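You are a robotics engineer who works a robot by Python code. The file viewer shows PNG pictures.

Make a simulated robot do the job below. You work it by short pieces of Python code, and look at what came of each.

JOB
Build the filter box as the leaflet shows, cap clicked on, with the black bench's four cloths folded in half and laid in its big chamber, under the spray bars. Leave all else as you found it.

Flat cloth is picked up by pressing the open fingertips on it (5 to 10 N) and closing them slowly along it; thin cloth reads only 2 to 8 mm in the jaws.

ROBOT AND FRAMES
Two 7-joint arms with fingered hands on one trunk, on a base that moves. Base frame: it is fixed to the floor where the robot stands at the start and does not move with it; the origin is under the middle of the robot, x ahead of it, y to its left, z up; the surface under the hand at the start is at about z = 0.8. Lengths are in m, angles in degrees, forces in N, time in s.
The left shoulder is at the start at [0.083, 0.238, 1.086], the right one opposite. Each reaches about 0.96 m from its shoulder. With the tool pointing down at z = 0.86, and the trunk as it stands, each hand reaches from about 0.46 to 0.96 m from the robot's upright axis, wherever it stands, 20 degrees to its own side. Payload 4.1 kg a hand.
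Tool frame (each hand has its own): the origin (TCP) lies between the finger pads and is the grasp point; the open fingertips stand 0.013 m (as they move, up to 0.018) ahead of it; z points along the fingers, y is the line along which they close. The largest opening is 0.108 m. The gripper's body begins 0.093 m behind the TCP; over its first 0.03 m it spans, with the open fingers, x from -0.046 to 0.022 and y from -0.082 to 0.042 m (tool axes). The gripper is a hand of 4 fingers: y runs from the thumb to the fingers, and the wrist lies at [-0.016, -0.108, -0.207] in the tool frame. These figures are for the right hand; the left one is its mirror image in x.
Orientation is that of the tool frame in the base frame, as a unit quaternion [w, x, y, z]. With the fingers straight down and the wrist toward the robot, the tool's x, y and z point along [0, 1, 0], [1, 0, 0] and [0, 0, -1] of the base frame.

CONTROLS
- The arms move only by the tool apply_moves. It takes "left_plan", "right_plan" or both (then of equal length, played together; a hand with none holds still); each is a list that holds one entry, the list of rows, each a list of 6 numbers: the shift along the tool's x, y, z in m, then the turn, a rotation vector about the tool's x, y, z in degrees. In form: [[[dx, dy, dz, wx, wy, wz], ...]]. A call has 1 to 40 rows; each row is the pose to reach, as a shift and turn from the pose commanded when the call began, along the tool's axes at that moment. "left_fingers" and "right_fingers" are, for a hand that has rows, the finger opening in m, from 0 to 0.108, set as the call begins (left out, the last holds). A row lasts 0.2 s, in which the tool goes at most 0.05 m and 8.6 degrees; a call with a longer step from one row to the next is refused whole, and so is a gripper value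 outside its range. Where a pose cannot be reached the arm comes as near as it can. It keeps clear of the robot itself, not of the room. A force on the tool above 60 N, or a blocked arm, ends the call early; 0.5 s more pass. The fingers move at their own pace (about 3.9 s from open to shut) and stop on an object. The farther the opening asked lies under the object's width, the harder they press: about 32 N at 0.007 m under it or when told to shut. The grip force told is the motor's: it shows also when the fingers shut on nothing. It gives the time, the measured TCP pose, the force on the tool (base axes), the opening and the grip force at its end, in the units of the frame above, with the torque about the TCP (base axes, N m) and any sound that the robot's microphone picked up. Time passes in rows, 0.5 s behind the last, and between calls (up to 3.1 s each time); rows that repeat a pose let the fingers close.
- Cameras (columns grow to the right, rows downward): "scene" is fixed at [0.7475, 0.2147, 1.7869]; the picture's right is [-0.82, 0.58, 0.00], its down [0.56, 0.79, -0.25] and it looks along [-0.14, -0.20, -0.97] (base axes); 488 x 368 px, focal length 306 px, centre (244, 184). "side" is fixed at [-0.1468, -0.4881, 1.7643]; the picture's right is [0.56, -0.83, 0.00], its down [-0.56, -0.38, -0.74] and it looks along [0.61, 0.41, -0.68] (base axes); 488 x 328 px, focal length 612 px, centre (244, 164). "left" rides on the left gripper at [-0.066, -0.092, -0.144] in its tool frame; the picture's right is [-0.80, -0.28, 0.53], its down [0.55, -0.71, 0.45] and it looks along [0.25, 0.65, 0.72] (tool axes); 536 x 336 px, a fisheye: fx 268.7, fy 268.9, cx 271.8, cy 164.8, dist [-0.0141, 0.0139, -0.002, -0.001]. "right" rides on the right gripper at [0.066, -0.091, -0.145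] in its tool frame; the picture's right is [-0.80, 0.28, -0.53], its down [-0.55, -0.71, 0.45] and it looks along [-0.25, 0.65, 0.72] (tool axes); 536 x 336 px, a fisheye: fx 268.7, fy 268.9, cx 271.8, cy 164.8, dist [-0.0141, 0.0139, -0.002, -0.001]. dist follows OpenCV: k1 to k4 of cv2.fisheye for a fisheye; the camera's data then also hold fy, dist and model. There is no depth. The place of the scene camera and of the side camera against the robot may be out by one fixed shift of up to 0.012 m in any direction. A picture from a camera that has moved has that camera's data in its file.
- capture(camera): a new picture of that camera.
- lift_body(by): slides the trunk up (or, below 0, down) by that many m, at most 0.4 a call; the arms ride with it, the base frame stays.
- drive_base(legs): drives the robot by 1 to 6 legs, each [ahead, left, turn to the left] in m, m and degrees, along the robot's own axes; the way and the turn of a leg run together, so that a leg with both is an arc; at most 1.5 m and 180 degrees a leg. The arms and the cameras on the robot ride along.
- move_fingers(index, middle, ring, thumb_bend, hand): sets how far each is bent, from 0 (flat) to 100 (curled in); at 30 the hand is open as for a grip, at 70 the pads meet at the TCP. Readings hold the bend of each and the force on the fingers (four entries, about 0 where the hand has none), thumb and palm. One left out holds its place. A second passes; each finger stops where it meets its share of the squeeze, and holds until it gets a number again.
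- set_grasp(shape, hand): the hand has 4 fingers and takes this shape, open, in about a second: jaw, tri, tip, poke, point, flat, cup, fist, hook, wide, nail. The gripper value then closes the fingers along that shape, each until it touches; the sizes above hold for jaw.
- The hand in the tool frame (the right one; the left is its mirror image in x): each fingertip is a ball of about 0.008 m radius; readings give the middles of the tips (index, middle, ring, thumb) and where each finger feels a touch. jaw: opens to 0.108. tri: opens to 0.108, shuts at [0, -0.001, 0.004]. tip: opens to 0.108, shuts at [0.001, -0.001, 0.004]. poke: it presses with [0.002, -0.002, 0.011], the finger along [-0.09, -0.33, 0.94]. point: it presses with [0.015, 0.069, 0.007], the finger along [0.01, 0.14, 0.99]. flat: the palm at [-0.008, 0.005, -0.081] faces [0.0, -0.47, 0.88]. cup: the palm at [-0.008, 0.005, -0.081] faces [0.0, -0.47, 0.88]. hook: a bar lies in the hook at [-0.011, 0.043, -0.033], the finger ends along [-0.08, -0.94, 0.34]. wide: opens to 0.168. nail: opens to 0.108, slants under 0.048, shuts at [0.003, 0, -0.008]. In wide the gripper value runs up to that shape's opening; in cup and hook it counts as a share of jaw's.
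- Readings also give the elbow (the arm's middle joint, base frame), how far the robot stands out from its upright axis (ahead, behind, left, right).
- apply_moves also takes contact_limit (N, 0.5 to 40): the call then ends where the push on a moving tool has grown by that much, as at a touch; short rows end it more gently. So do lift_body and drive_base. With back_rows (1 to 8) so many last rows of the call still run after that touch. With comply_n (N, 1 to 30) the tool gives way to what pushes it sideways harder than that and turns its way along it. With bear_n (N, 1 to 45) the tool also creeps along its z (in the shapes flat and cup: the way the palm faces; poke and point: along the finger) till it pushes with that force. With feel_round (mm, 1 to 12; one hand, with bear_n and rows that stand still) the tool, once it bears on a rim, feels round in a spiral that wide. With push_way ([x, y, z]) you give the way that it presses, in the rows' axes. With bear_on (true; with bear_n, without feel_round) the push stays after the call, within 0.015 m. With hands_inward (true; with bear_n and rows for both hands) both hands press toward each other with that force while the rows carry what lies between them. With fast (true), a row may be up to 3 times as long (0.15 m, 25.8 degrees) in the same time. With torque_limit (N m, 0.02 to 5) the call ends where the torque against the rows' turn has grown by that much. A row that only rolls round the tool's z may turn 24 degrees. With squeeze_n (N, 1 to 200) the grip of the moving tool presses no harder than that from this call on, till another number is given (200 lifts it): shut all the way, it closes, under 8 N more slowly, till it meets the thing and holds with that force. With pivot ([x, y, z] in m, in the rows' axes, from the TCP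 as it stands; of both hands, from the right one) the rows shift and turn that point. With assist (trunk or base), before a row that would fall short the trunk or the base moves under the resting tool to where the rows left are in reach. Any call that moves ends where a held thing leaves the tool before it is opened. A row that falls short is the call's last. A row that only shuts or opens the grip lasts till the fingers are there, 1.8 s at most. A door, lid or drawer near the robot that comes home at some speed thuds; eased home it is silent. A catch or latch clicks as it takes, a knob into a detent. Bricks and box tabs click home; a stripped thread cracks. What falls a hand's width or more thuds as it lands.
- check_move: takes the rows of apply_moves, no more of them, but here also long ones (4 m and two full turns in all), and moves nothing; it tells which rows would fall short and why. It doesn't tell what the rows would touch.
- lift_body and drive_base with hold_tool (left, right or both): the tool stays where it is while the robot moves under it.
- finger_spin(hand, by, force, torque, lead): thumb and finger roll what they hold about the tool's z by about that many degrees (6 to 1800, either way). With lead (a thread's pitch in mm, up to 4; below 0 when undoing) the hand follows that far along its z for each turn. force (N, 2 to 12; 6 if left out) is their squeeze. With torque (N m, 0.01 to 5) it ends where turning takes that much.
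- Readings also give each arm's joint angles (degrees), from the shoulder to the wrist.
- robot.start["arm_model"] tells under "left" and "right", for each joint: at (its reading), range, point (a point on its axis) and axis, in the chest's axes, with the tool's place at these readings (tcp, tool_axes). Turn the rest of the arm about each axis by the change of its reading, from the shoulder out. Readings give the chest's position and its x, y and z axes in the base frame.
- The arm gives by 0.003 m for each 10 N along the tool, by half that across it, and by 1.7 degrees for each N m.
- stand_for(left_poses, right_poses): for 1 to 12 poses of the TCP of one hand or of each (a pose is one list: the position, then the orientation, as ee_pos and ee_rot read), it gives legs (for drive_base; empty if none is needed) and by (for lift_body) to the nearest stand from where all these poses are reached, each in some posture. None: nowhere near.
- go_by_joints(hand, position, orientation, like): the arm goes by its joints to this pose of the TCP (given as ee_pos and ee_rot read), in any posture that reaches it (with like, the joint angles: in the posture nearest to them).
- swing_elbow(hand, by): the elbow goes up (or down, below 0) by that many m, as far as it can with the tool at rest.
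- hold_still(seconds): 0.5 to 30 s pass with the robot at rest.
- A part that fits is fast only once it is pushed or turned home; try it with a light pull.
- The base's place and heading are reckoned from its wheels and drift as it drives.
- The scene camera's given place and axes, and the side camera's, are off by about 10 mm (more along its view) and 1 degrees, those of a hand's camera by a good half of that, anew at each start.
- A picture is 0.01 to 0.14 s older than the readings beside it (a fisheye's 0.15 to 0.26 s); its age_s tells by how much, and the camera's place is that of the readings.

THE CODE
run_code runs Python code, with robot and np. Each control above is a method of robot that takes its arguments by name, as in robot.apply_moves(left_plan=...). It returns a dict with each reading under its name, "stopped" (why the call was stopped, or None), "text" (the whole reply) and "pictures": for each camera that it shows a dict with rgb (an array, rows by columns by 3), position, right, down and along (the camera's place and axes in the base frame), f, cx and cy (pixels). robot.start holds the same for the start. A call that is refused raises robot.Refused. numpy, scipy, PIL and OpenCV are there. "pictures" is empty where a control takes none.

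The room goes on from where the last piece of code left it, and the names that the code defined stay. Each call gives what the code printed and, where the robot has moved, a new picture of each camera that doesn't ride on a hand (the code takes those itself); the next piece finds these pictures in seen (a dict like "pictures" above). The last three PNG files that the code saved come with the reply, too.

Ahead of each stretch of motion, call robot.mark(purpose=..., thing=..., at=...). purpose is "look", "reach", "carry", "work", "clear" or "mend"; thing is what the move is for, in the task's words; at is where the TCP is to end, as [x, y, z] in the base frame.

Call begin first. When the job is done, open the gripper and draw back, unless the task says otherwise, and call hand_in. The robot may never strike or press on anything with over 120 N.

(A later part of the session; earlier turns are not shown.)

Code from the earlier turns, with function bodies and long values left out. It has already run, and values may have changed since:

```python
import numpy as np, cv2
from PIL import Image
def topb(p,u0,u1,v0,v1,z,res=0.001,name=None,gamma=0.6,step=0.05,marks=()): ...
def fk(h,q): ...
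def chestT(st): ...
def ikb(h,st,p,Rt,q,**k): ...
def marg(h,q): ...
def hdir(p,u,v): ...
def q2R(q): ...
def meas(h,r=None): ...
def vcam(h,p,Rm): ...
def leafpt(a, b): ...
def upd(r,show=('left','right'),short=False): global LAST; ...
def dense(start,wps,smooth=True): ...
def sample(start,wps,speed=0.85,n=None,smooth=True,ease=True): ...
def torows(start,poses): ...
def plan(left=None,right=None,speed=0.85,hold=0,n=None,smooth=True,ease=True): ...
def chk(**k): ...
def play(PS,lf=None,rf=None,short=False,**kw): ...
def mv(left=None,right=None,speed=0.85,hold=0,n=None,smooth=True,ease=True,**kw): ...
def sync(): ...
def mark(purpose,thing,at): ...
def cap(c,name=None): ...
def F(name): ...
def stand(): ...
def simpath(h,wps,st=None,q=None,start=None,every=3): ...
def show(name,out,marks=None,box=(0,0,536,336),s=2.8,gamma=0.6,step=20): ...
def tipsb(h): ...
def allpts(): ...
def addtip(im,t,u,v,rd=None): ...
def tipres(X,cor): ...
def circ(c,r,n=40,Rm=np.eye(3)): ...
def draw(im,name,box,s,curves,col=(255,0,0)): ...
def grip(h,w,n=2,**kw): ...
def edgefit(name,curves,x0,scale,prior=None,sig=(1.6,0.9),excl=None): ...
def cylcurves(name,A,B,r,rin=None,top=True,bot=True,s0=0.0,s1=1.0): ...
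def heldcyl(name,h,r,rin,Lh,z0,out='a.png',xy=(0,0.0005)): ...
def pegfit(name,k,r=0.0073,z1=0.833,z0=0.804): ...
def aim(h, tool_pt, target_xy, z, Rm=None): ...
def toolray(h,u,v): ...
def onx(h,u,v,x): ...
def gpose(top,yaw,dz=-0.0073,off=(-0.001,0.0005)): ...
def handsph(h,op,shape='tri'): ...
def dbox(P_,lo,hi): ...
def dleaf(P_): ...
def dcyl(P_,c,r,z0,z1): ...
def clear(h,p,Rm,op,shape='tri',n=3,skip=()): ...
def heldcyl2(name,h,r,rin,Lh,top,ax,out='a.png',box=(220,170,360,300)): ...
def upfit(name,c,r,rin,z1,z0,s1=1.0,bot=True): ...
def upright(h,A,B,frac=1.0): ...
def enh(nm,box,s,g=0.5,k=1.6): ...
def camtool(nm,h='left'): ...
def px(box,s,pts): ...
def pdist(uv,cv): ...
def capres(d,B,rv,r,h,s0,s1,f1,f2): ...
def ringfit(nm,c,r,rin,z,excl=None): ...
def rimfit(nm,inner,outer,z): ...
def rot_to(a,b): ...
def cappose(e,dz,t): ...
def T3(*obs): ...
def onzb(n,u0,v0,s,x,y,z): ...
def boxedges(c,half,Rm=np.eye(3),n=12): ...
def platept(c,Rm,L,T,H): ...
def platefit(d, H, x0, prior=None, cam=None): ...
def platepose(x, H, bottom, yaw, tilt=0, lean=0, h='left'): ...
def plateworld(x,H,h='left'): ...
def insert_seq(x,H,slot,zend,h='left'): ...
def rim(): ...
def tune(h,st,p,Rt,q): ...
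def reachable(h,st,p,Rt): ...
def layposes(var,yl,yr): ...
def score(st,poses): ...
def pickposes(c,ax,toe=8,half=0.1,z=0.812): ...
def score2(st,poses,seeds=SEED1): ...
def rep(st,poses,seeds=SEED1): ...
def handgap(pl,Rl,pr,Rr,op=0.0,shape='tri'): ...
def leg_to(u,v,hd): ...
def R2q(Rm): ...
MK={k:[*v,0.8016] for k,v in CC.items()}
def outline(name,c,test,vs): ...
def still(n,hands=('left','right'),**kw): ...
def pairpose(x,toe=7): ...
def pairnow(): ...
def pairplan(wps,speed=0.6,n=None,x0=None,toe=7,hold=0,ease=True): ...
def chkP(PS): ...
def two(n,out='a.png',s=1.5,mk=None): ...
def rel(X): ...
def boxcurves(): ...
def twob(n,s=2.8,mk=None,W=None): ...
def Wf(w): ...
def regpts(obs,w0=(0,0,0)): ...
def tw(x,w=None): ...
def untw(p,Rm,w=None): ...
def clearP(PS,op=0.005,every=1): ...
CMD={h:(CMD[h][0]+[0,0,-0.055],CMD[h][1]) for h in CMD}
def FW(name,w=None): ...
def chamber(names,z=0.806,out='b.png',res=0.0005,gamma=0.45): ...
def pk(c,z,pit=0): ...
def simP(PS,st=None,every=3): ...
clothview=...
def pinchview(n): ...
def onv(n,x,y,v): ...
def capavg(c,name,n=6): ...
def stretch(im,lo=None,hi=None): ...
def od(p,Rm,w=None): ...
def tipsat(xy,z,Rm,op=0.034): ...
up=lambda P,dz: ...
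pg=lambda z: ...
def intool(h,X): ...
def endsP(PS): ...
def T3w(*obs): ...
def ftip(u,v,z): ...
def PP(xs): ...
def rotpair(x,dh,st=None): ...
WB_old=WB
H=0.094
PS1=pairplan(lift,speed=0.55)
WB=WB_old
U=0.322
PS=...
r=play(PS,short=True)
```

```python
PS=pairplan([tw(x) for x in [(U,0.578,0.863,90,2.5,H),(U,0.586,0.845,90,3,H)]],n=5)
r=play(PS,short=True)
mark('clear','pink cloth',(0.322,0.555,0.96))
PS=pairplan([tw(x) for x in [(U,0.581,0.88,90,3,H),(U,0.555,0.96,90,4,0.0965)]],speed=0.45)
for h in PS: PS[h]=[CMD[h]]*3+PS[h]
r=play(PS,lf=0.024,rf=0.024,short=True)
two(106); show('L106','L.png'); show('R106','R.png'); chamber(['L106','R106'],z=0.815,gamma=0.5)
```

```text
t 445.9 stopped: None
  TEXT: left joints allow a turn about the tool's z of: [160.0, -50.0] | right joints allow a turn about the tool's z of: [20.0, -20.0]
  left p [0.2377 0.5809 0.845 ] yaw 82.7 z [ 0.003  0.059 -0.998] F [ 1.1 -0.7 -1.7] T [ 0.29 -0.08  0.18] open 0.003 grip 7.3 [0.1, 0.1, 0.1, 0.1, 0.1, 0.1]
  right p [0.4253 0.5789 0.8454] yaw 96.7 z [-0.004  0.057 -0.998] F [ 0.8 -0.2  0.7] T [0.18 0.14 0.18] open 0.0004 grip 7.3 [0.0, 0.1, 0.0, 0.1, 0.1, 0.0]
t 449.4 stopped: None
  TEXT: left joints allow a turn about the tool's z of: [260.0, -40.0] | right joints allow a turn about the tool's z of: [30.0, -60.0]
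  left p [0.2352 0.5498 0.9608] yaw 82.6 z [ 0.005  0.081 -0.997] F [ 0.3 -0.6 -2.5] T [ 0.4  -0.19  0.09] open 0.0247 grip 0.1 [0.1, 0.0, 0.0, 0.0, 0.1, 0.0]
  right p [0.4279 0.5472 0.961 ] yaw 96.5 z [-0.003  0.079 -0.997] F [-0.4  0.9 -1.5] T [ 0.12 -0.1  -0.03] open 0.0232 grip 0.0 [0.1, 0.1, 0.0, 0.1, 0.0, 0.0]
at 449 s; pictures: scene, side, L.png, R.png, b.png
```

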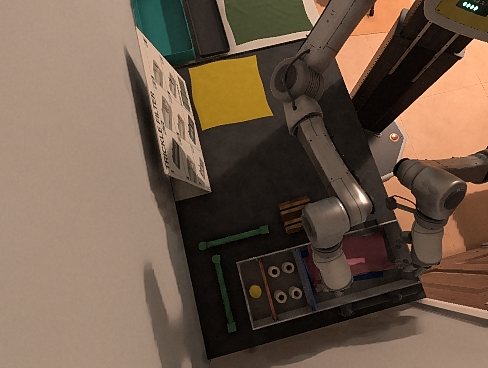

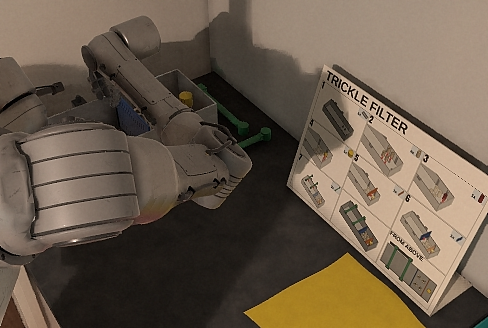

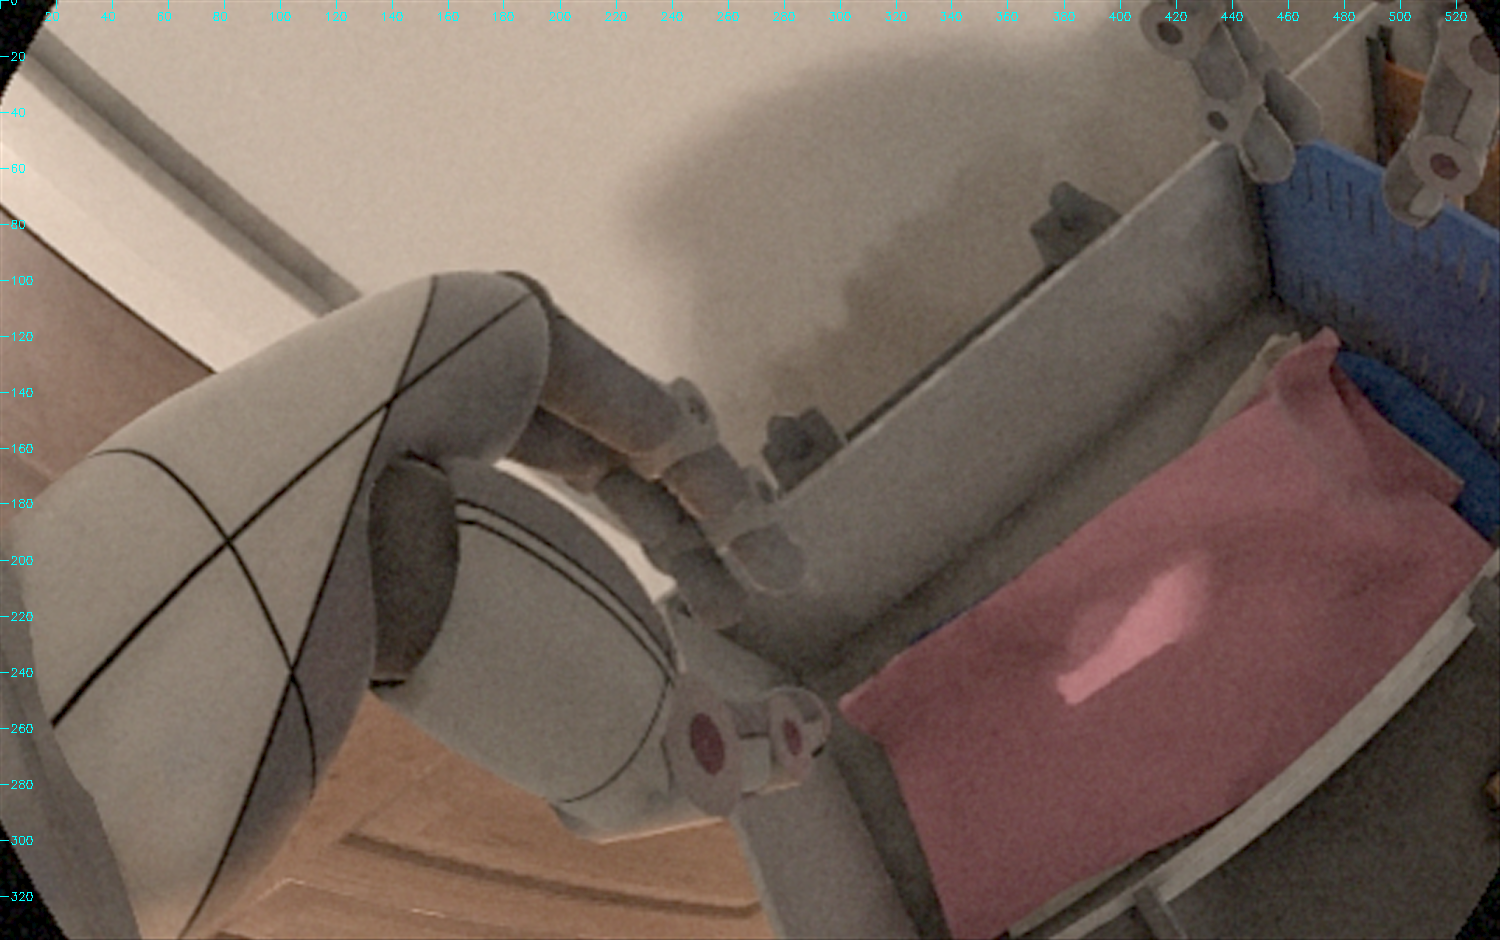

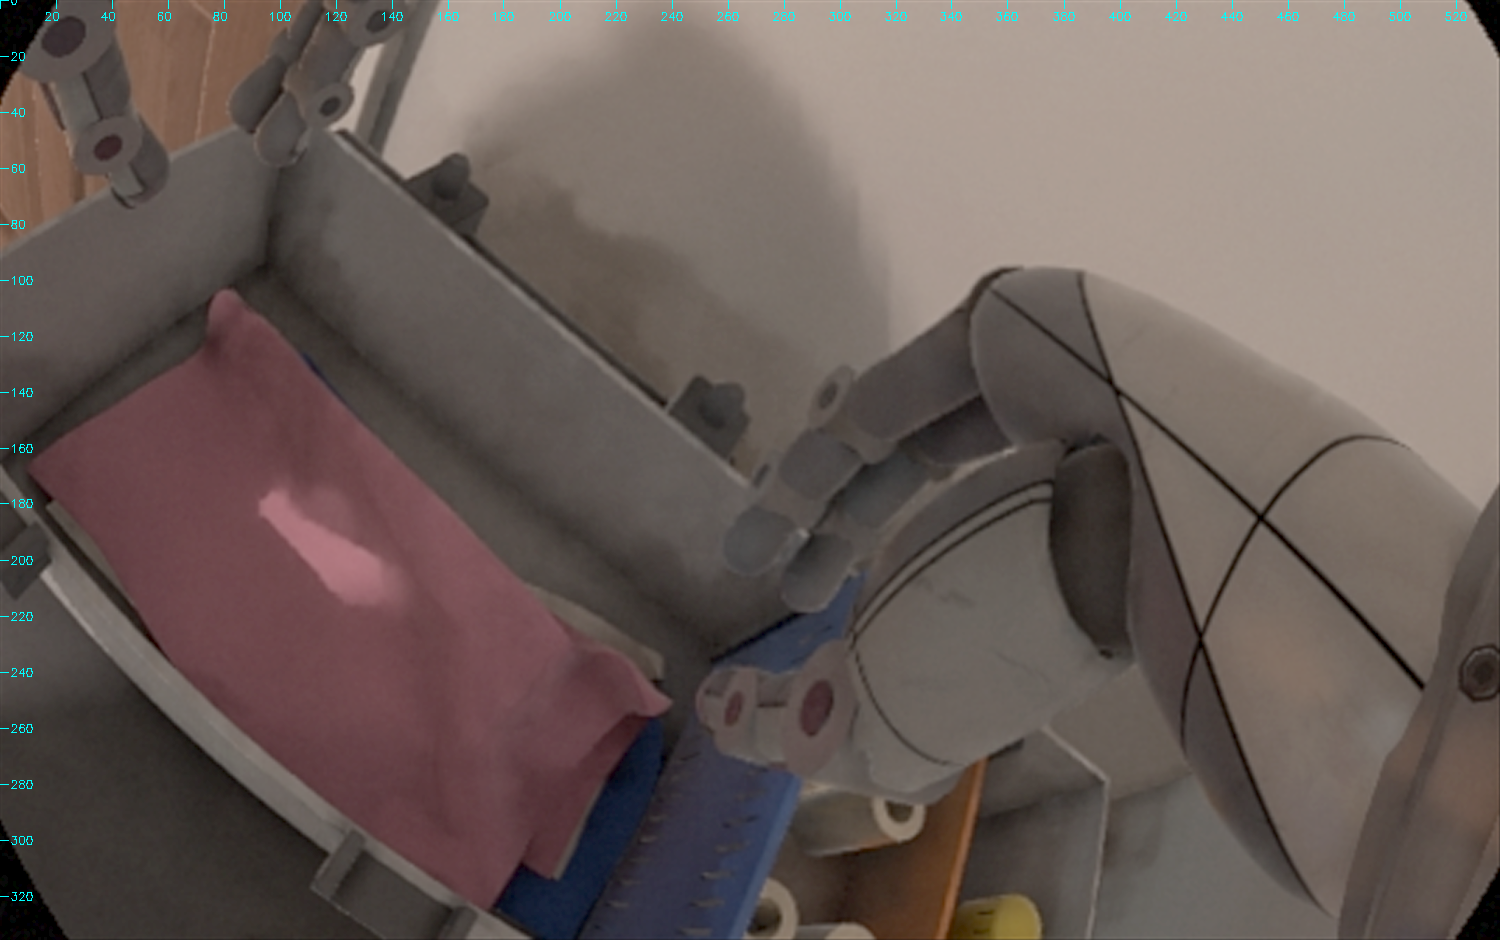

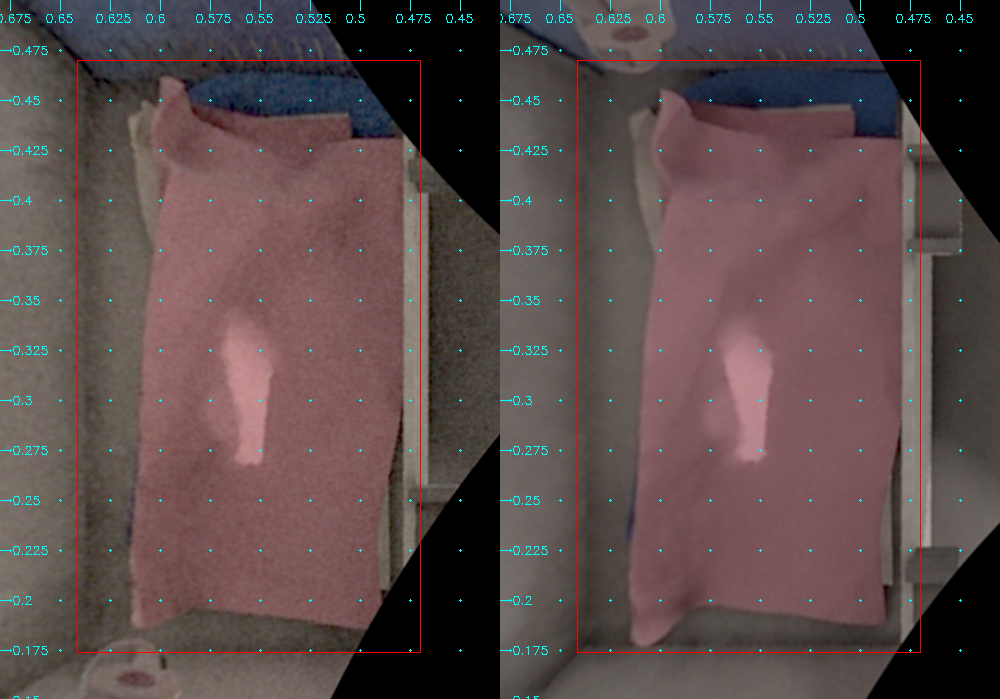

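```python
mark('reach','yellow cloth',(0.53,-0.118,0.82))
tgt=(0.49,-0.118,0.96,-1.8,5,0.0965)
x1=rotpair(tgt,stand()[2]-0.0); print(np.round(x1,3))
PS=pairplan([x1],speed=0.8)
clearP(PS,0.045); chkP(PS)
r=play(PS,lf=0.044,rf=0.044,short=True)
r=robot.drive_base(legs=[[0,0,-54.0]]); upd(r); sync(); print(stand(), pairnow())
two(107); twob(107,mk={k:MK[k] for k in MK if k[0]=='y'})
```

```text
[ 0.355  0.397  0.96  51.     5.     0.096]
8 rows: every row is in reach
left 
t 451.9 stopped: None
  TEXT: left joints allow a turn about the tool's z of: [250.0, -40.0] | right joints allow a turn about the tool's z of: [30.0, -250.0]
  left p [0.2802 0.458  0.9602] yaw 44.0 z [ 0.066  0.075 -0.995] F [ 1.6  1.5 -1.1] T [ 0.02  0.01 -0.03] open 0.0441 grip 0.0 [0.0, 0.1, 0.0, 0.0, 0.1, 0.0]
  right p [0.4293 0.3366 0.9601] yaw 58.0 z [ 0.056  0.077 -0.995] F [-0.8  1.1  0. ] T [-0.01 -0.    0.03] open 0.0418 grip 0.0 [0.1, 0.0, 0.0, 0.0, 0.0, 0.0]
t 454.9 stopped: None
  left p [ 0.4956 -0.0279  0.9601] yaw -9.1 z [ 0.099 -0.006 -0.995] F [ 1.4  1.  -2.5] T [-0.18 -0.23 -0.1 ] open 0.0441 grip 0.0 [0.0, 0.0, 0.0, 0.0, 0.1, 0.1]
    q [32.3, 13.0, -54.0, 105.6, -1.7, -87.1, 56.8] elbow [0.204 0.277 1.036] tips [[-0.0093, 0.0302, 0.0043], [0.0091, 0.0293, 0.0038], [0.0266, -0.0082, -0.0605], [0.0025, -0.0306, 0.0031]] chest z 1.3455
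  right p [ 0.4879 -0.2201  0.9601] yaw 4.8 z [ 0.096  0.003 -0.995] F [ 0.7  1.3 -1.1] T [ 0.03 -0.05  0.  ] open 0.0418 grip 0.0 [0.1, 0.0, 0.0, 0.1, 0.0, 0.0]
    q [14.2, 28.7, -28.8, 120.0, 8.5, -80.2, 37.0] elbow [ 0.093 -0.406  1.021] tips [[0.0081, 0.029, 0.0037], [-0.0092, 0.0301, 0.0037], [-0.0273, -0.0071, -0.0601], [-0.002, -0.0297, 0.003]] chest z 1.3455
(np.float64(-0.102124636236334), np.float64(0.0023534386748882705), -0.6000000000000014, 0.264) [ 0.49173972 -0.1240399   0.9601     -2.279577    5.09086718  0.09618266]
at 455 s; pictures: scene, side, a.png, L.png, R.png
```

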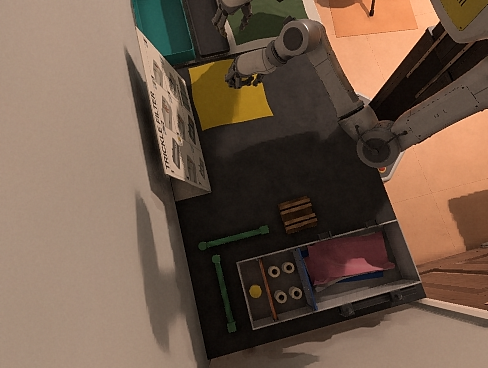

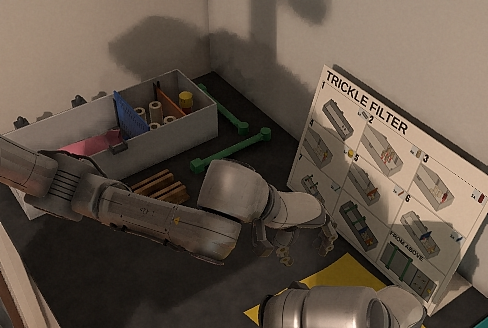

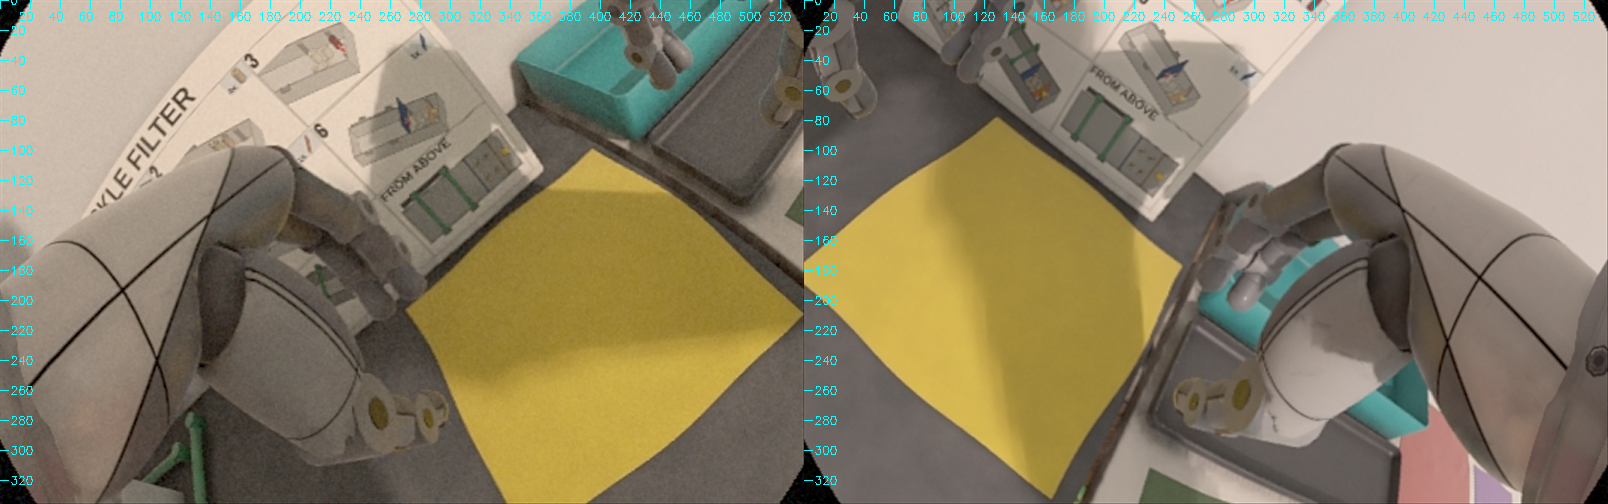

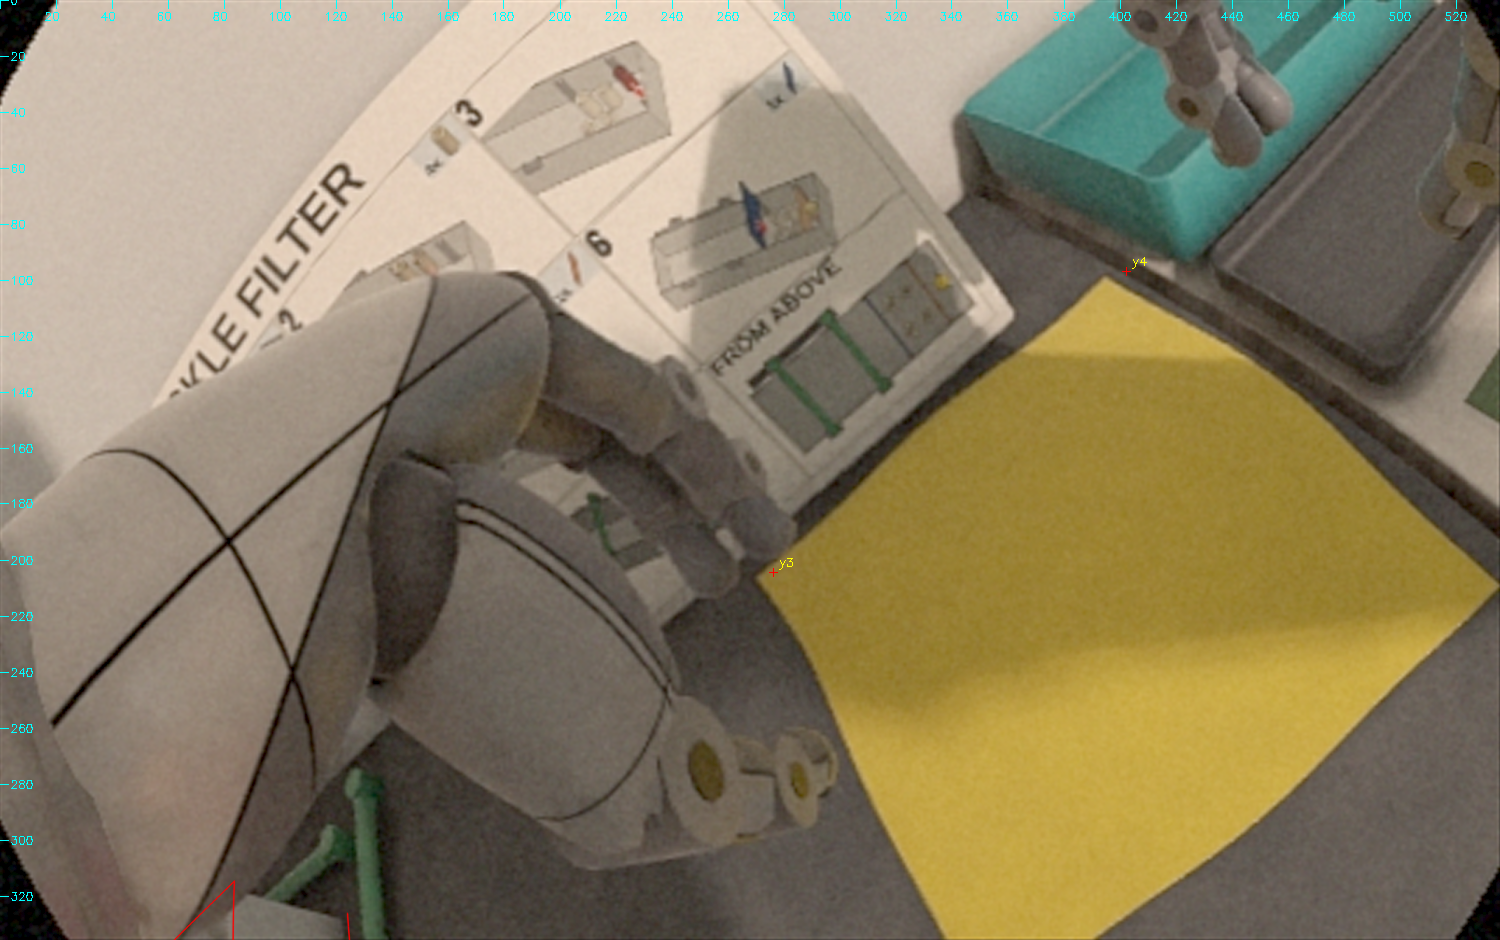

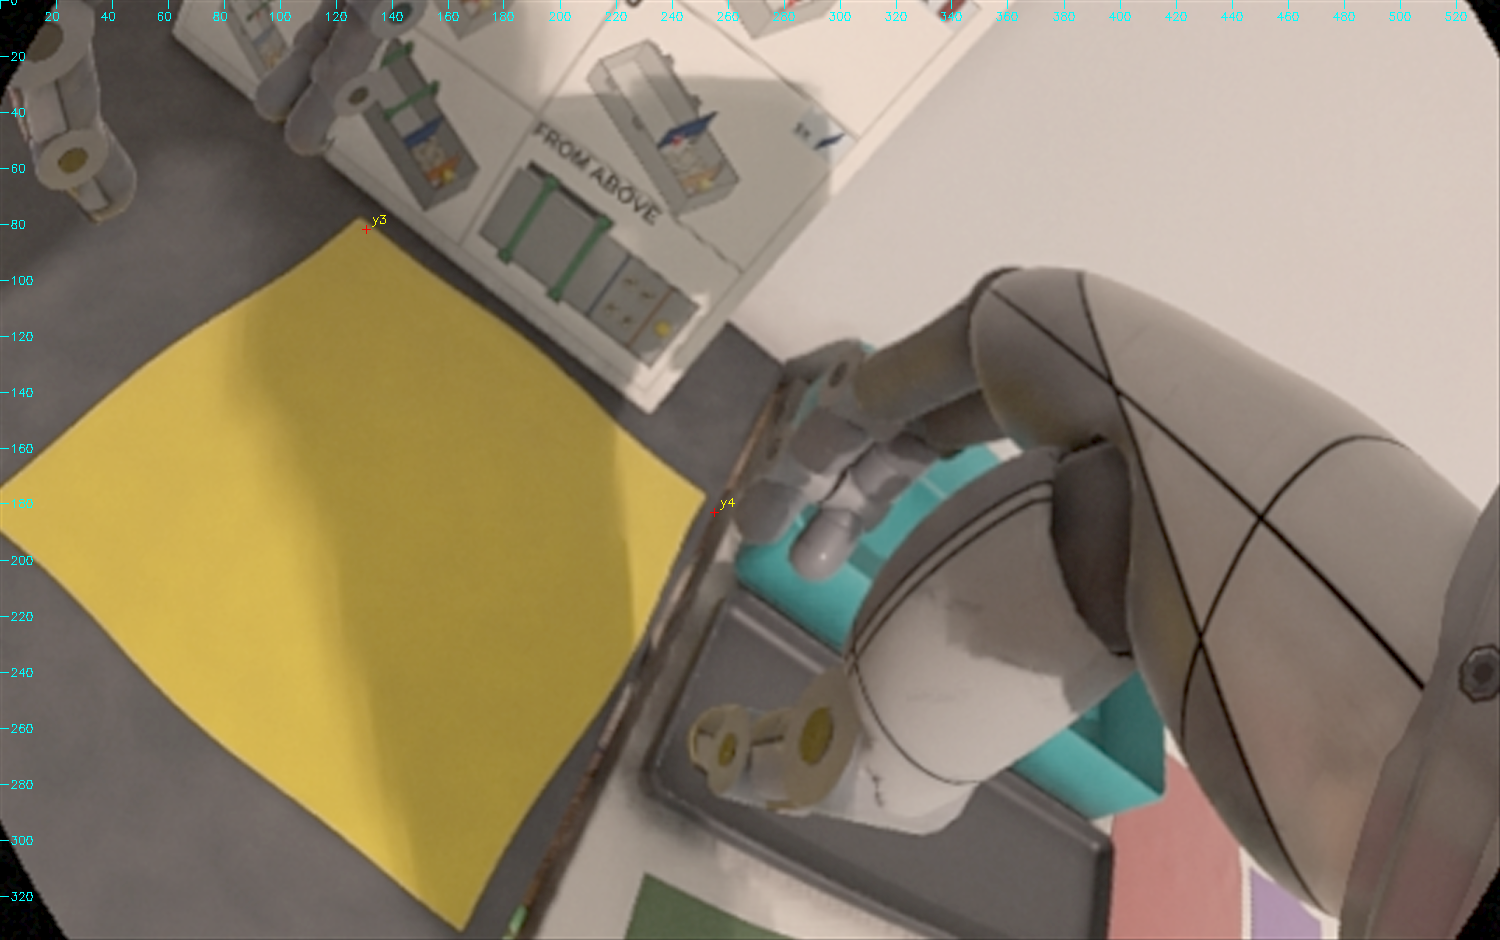

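```python
oL=[('L107',MK[k],2.8,*p) for k,p in {'y3':(756,578),'y4':(1105,277),'y2':(1501,586)}.items()]
oR=[('R107',MK[k],2.8,*p) for k,p in {'y3':(360,217),'y4':(706,495),'y2':(461,932)}.items()]
wl=regpts(oL); wr=regpts(oR); w=regpts(oL+oR); WB=w
ims=[]
for nm in ('L107','R107'):
    mk=[]
    for h in ('left','right'):
        p,Rm=pairpose(pk('yellow',0.82))[h]
        mk+=[(p+Rm@np.array(t))[:2] for t in ([0.009,0.03,0],[-0.009,0.03,0],[0,-0.03,0],[0,0,0])]
    ims.append(topb(FW(nm),0.38,0.68,-0.268,0.032,0.8016,0.0004,None,gamma=0.6,step=0.025,marks=mk))
Image.fromarray(np.hstack(ims)).save('b.png')
P=pairpose(pk('yellow',0.82)); print([clear(h,*P[h],0.044,skip=('bench',)) for h in P])
```

```text
W [-0.002   0.0064  0.6243] res [ 0.3  0.1  0.2  0.2 -0.3 -0.1]
W [-0.0005  0.0062  0.4336] res [ 0.   0.3 -0.4  0.4  0.1 -0.3]
W [-0.0014  0.0062  0.5417] res [ 0.7 -0.1  0.7  0.1  0.2  0.  -0.2  0.  -0.7 -0.1  0.2 -0.9]
[[(0.0871, 'leaflet', 'middle'), (0.2014, 'backwall', 'middle'), (0.3862, 'cradles', 'wrist')], [(0.1125, 'leaflet', 'index'), (0.2076, 'backwall', 'middle'), (0.5804, 'cradles', 'cam')]]
at 455 s; pictures: b.png
```

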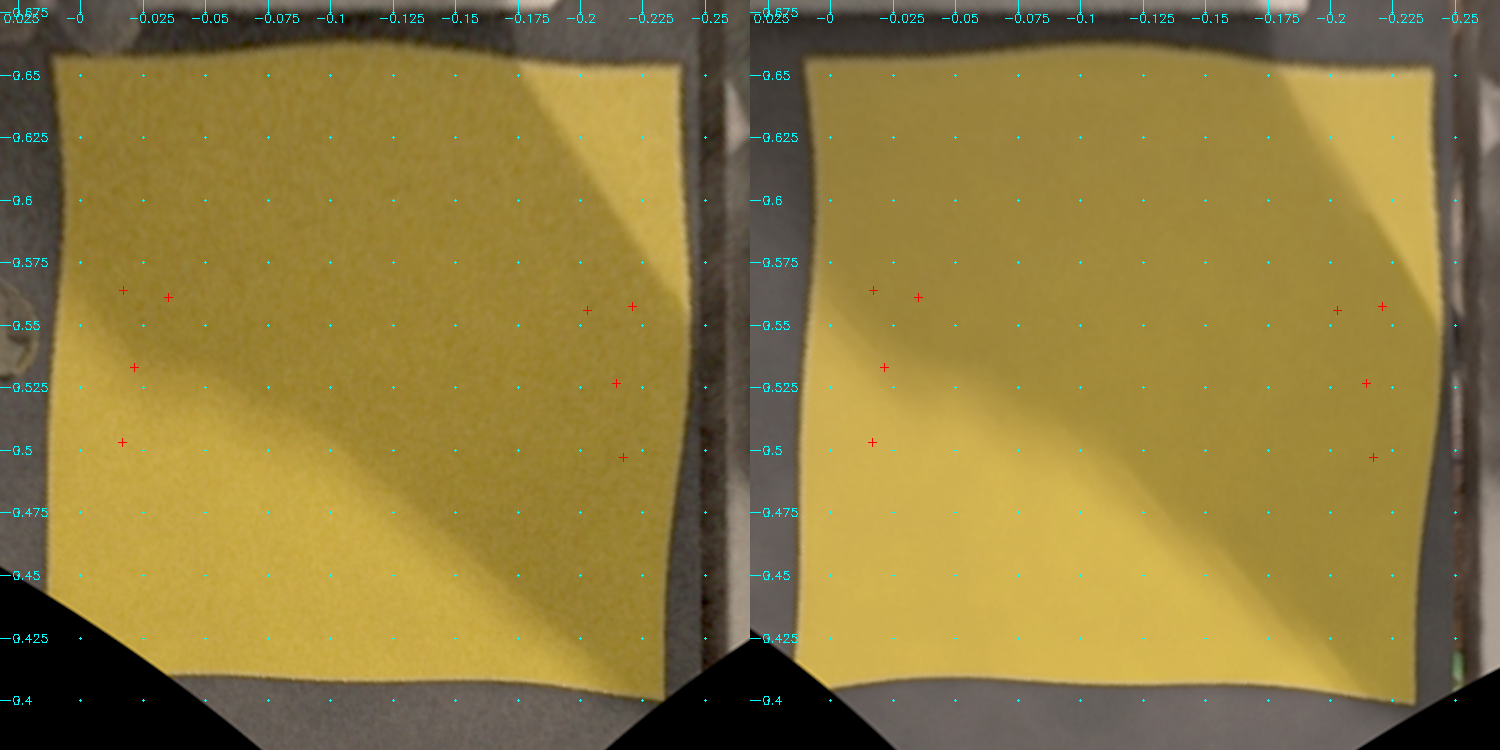

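```python
mark('reach','yellow cloth',(0.53,-0.118,0.815))
P1=pairpose(tw((0.527,-0.118,0.875,-1.8,1,0.0965))); P2=pairpose(tw(pk('yellow',0.8185))); P3=pairpose(tw((0.53,-0.118,0.842,-1.8,0,0.0965)))
r=mv(left=[P1['left'],P2['left']],right=[P1['right'],P3['right']],speed=0.6,short=True)
mark('work','yellow cloth',(0.533,-0.0215,0.813))
r=still(6,('left',),bear_n=6.5,short=True)
r=still(10,('left',),lf=0.0,squeeze_n=7.5,bear_n=6)
pinchview(108); clothview(108,'yellow',out='c.png')
```

```text
t 457.3 stopped: None
  TEXT: left joints allow a turn about the tool's z of: [120.0, -50.0] | right joints allow a turn about the tool's z of: [40.0, -210.0]
  left p [ 0.5372 -0.0132  0.819 ] yaw -8.2 z [ 0.013 -0.    -1.   ] F [-0.8 -1.6  0.5] T [ 0.17 -0.21  0.14] open 0.0441 grip 0.0 [0.1, 0.0, 0.0, 0.1, 0.0, 0.0]
  right p [ 0.5333 -0.2075  0.843 ] yaw 5.7 z [ 0.011  0.003 -1.   ] F [ 0.1  0.7 -0.4] T [-0.05 -0.07  0.15] open 0.0418 grip 0.1 [0.0, 0.0, 0.1, 0.0, 0.1, 0.0]
t 458.9 stopped: None
  TEXT: left joints allow a turn about the tool's z of: [120.0, -50.0]
  left p [ 0.5379 -0.0128  0.8132] yaw -8.2 z [ 0.01   0.002 -1.   ] F [1.2 1.2 6.8] T [-0.04  0.22 -0.05] open 0.0429 grip 0.0 [0.0, 0.0, 0.0, 0.0, 0.1, 0.0]
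t 461.9 stopped: stopped in row 1 (left hand): the held thing left the tool; the commanded pose is now the measured one
  TEXT: left joints allow a turn about the tool's z of: [120.0, -50.0] | stopped in row 1 (left hand): the held thing left the tool; the commanded pose is now the measured one
  left p [ 0.5391 -0.0135  0.8134] yaw -8.1 z [ 0.017 -0.001 -1.   ] F [-0.5  1.   1.7] T [-0.2  -0.01 -0.09] open 0.0019 grip 0.0 [0.0, 0.0, 0.0, 0.0, 0.1, 0.0]
    q [31.0, 10.8, -55.5, 79.4, -0.5, -64.6, 58.7] elbow [0.194 0.264 1.028] tips [[-0.0083, 0.0108, 0.004], [0.01, -0.0014, 0.005], [0.0266, -0.0082, -0.0605], [-0.0003, -0.0142, 0.0023]] chest z 1.3456
at 462 s; pictures: scene, side, a.png, b.png, c.png
```

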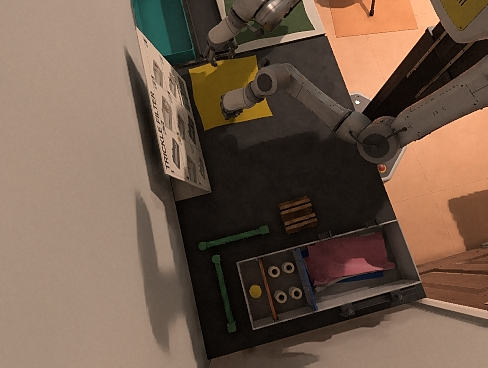

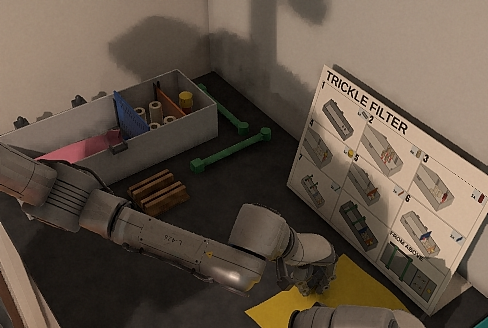

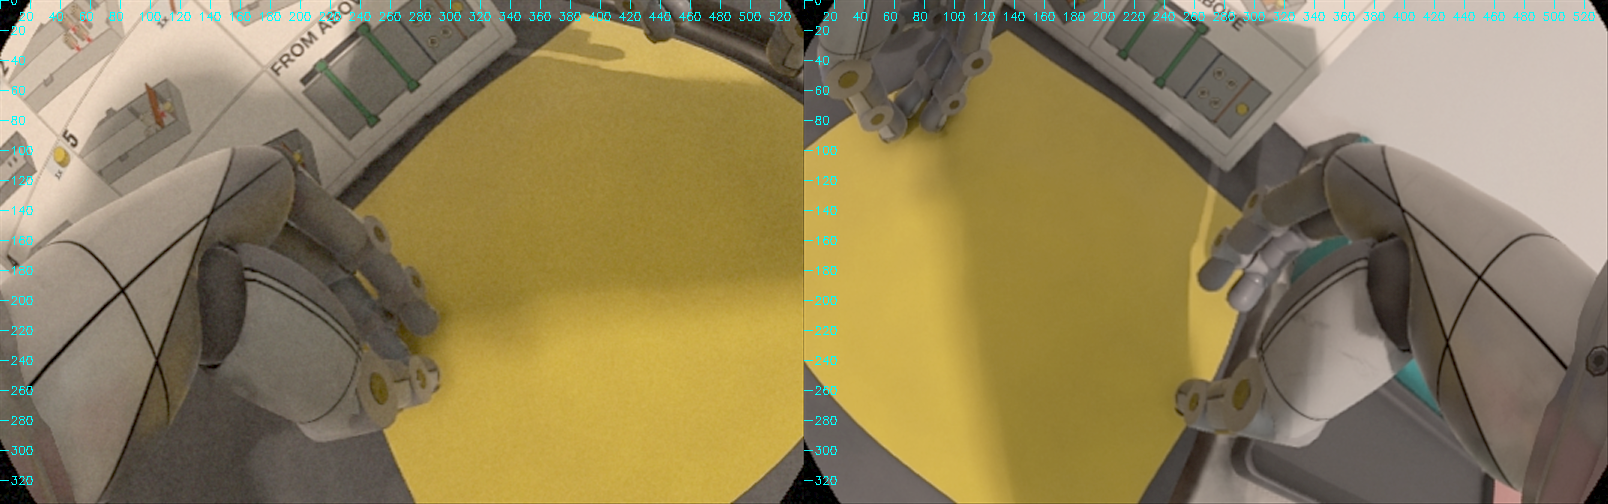

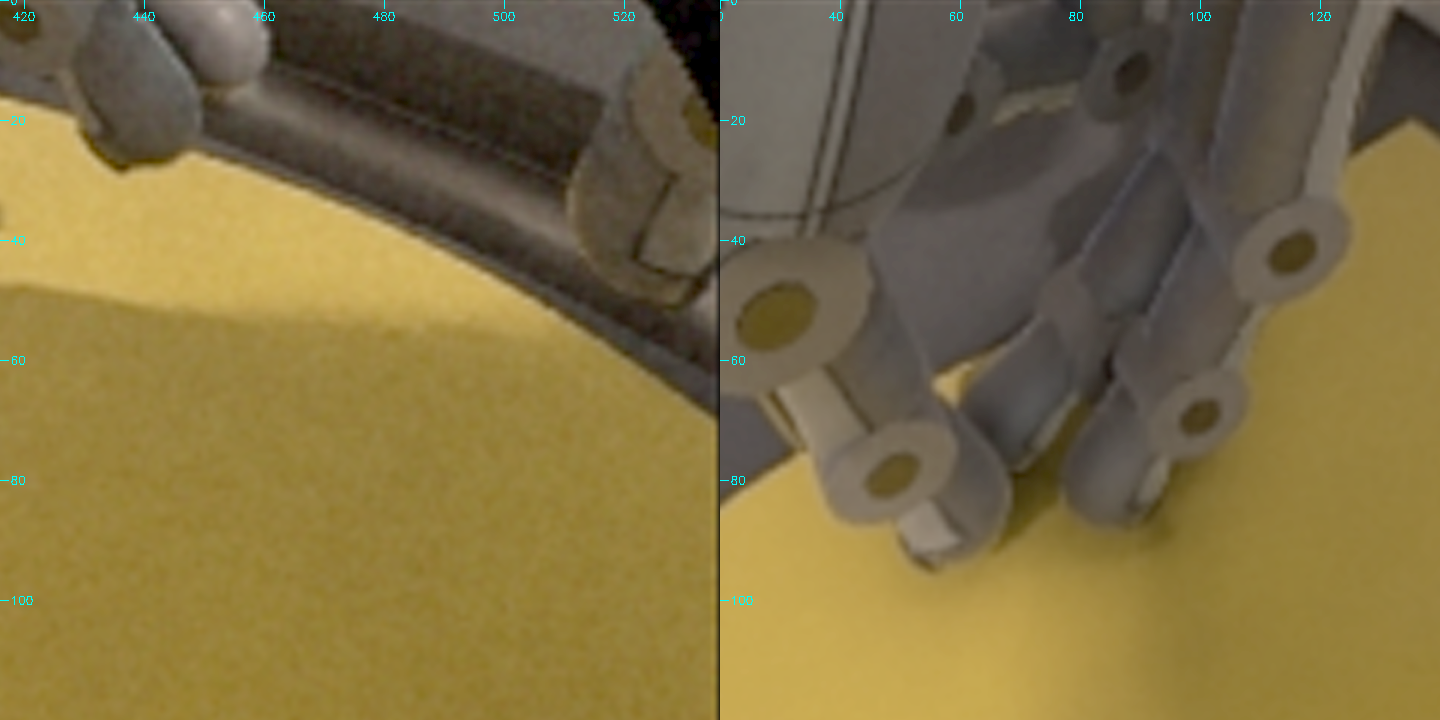

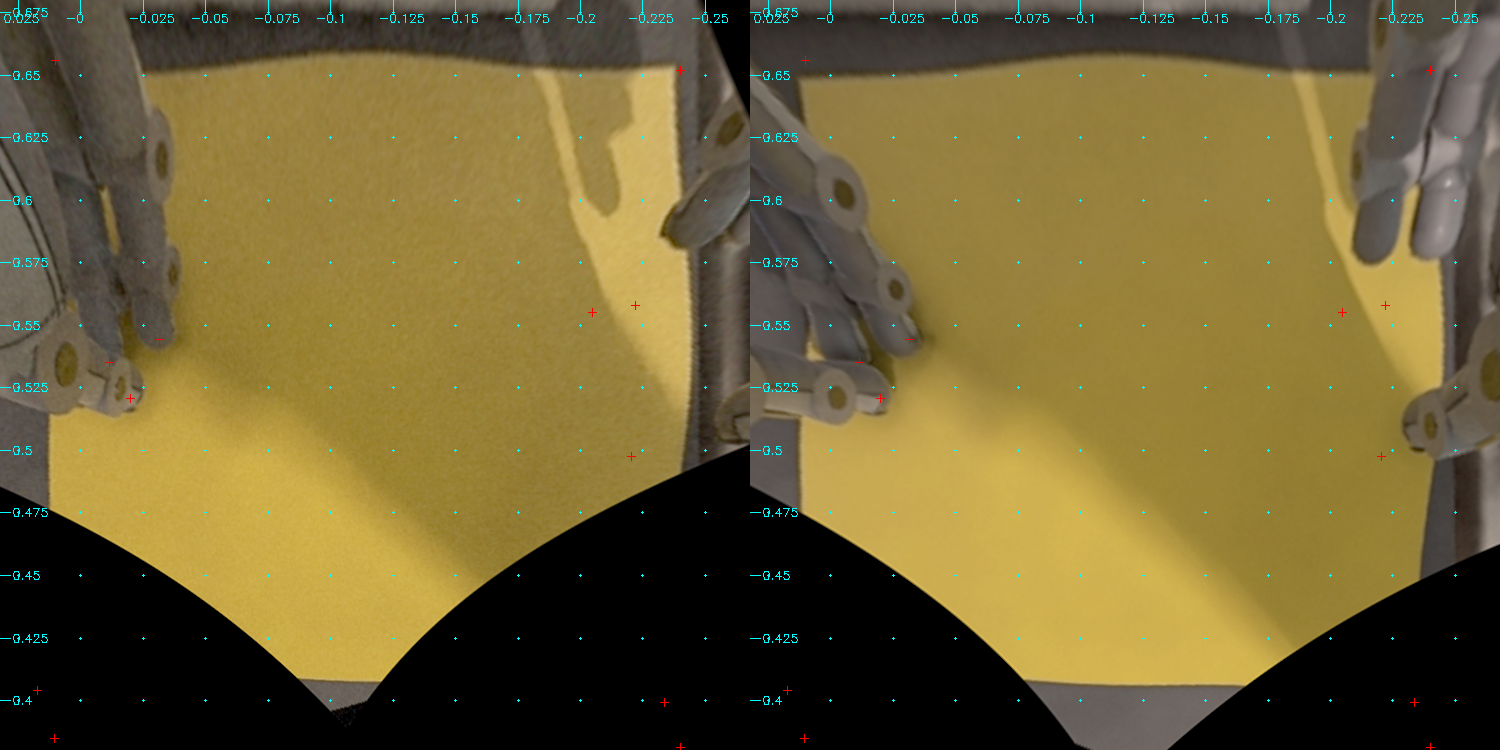

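```python
mark('mend','yellow cloth',(0.531,-0.0215,0.828))
PL=pairpose(tw(pk('yellow',0.829)))['left']
r=play(plan(left=[PL],n=2),short=True)
r=play({'left':[CMD['left']]*4},lf=0.048,short=True)
capavg('left','L109',4); capavg('right','R109',4)
clothview(109,'yellow',out='c.png')
a=show('L109',None,box=(220,100,420,300),s=4.5,gamma=0.8); b=show('R109',None,box=(0,20,200,220),s=4.5,gamma=0.8)
Image.fromarray(np.hstack([stretch(a),stretch(b)])).save('a.png')
```

```text
t 462.9 stopped: None
  TEXT: left joints allow a turn about the tool's z of: [120.0, -40.0]
  left p [ 0.5377 -0.013   0.8283] yaw -8.2 z [ 0.008  0.001 -1.   ] F [-0.1  0.6 -1.6] T [-0.27 -0.18 -0.2 ] open 0.0 grip 2.4 [0.0, 0.0, 0.0, 0.0, 0.1, 0.1]
t 464.8 stopped: None
  TEXT: left joints allow a turn about the tool's z of: [120.0, -40.0]
  left p [ 0.5375 -0.013   0.8284] yaw -8.2 z [ 0.008  0.001 -1.   ] F [-0.4  0.8 -1.9] T [-0.31 -0.23 -0.21] open 0.0475 grip 0.0 [0.1, 0.0, 0.1, 0.0, 0.0, 0.0]
at 465 s; pictures: scene, side, c.png, a.png
```

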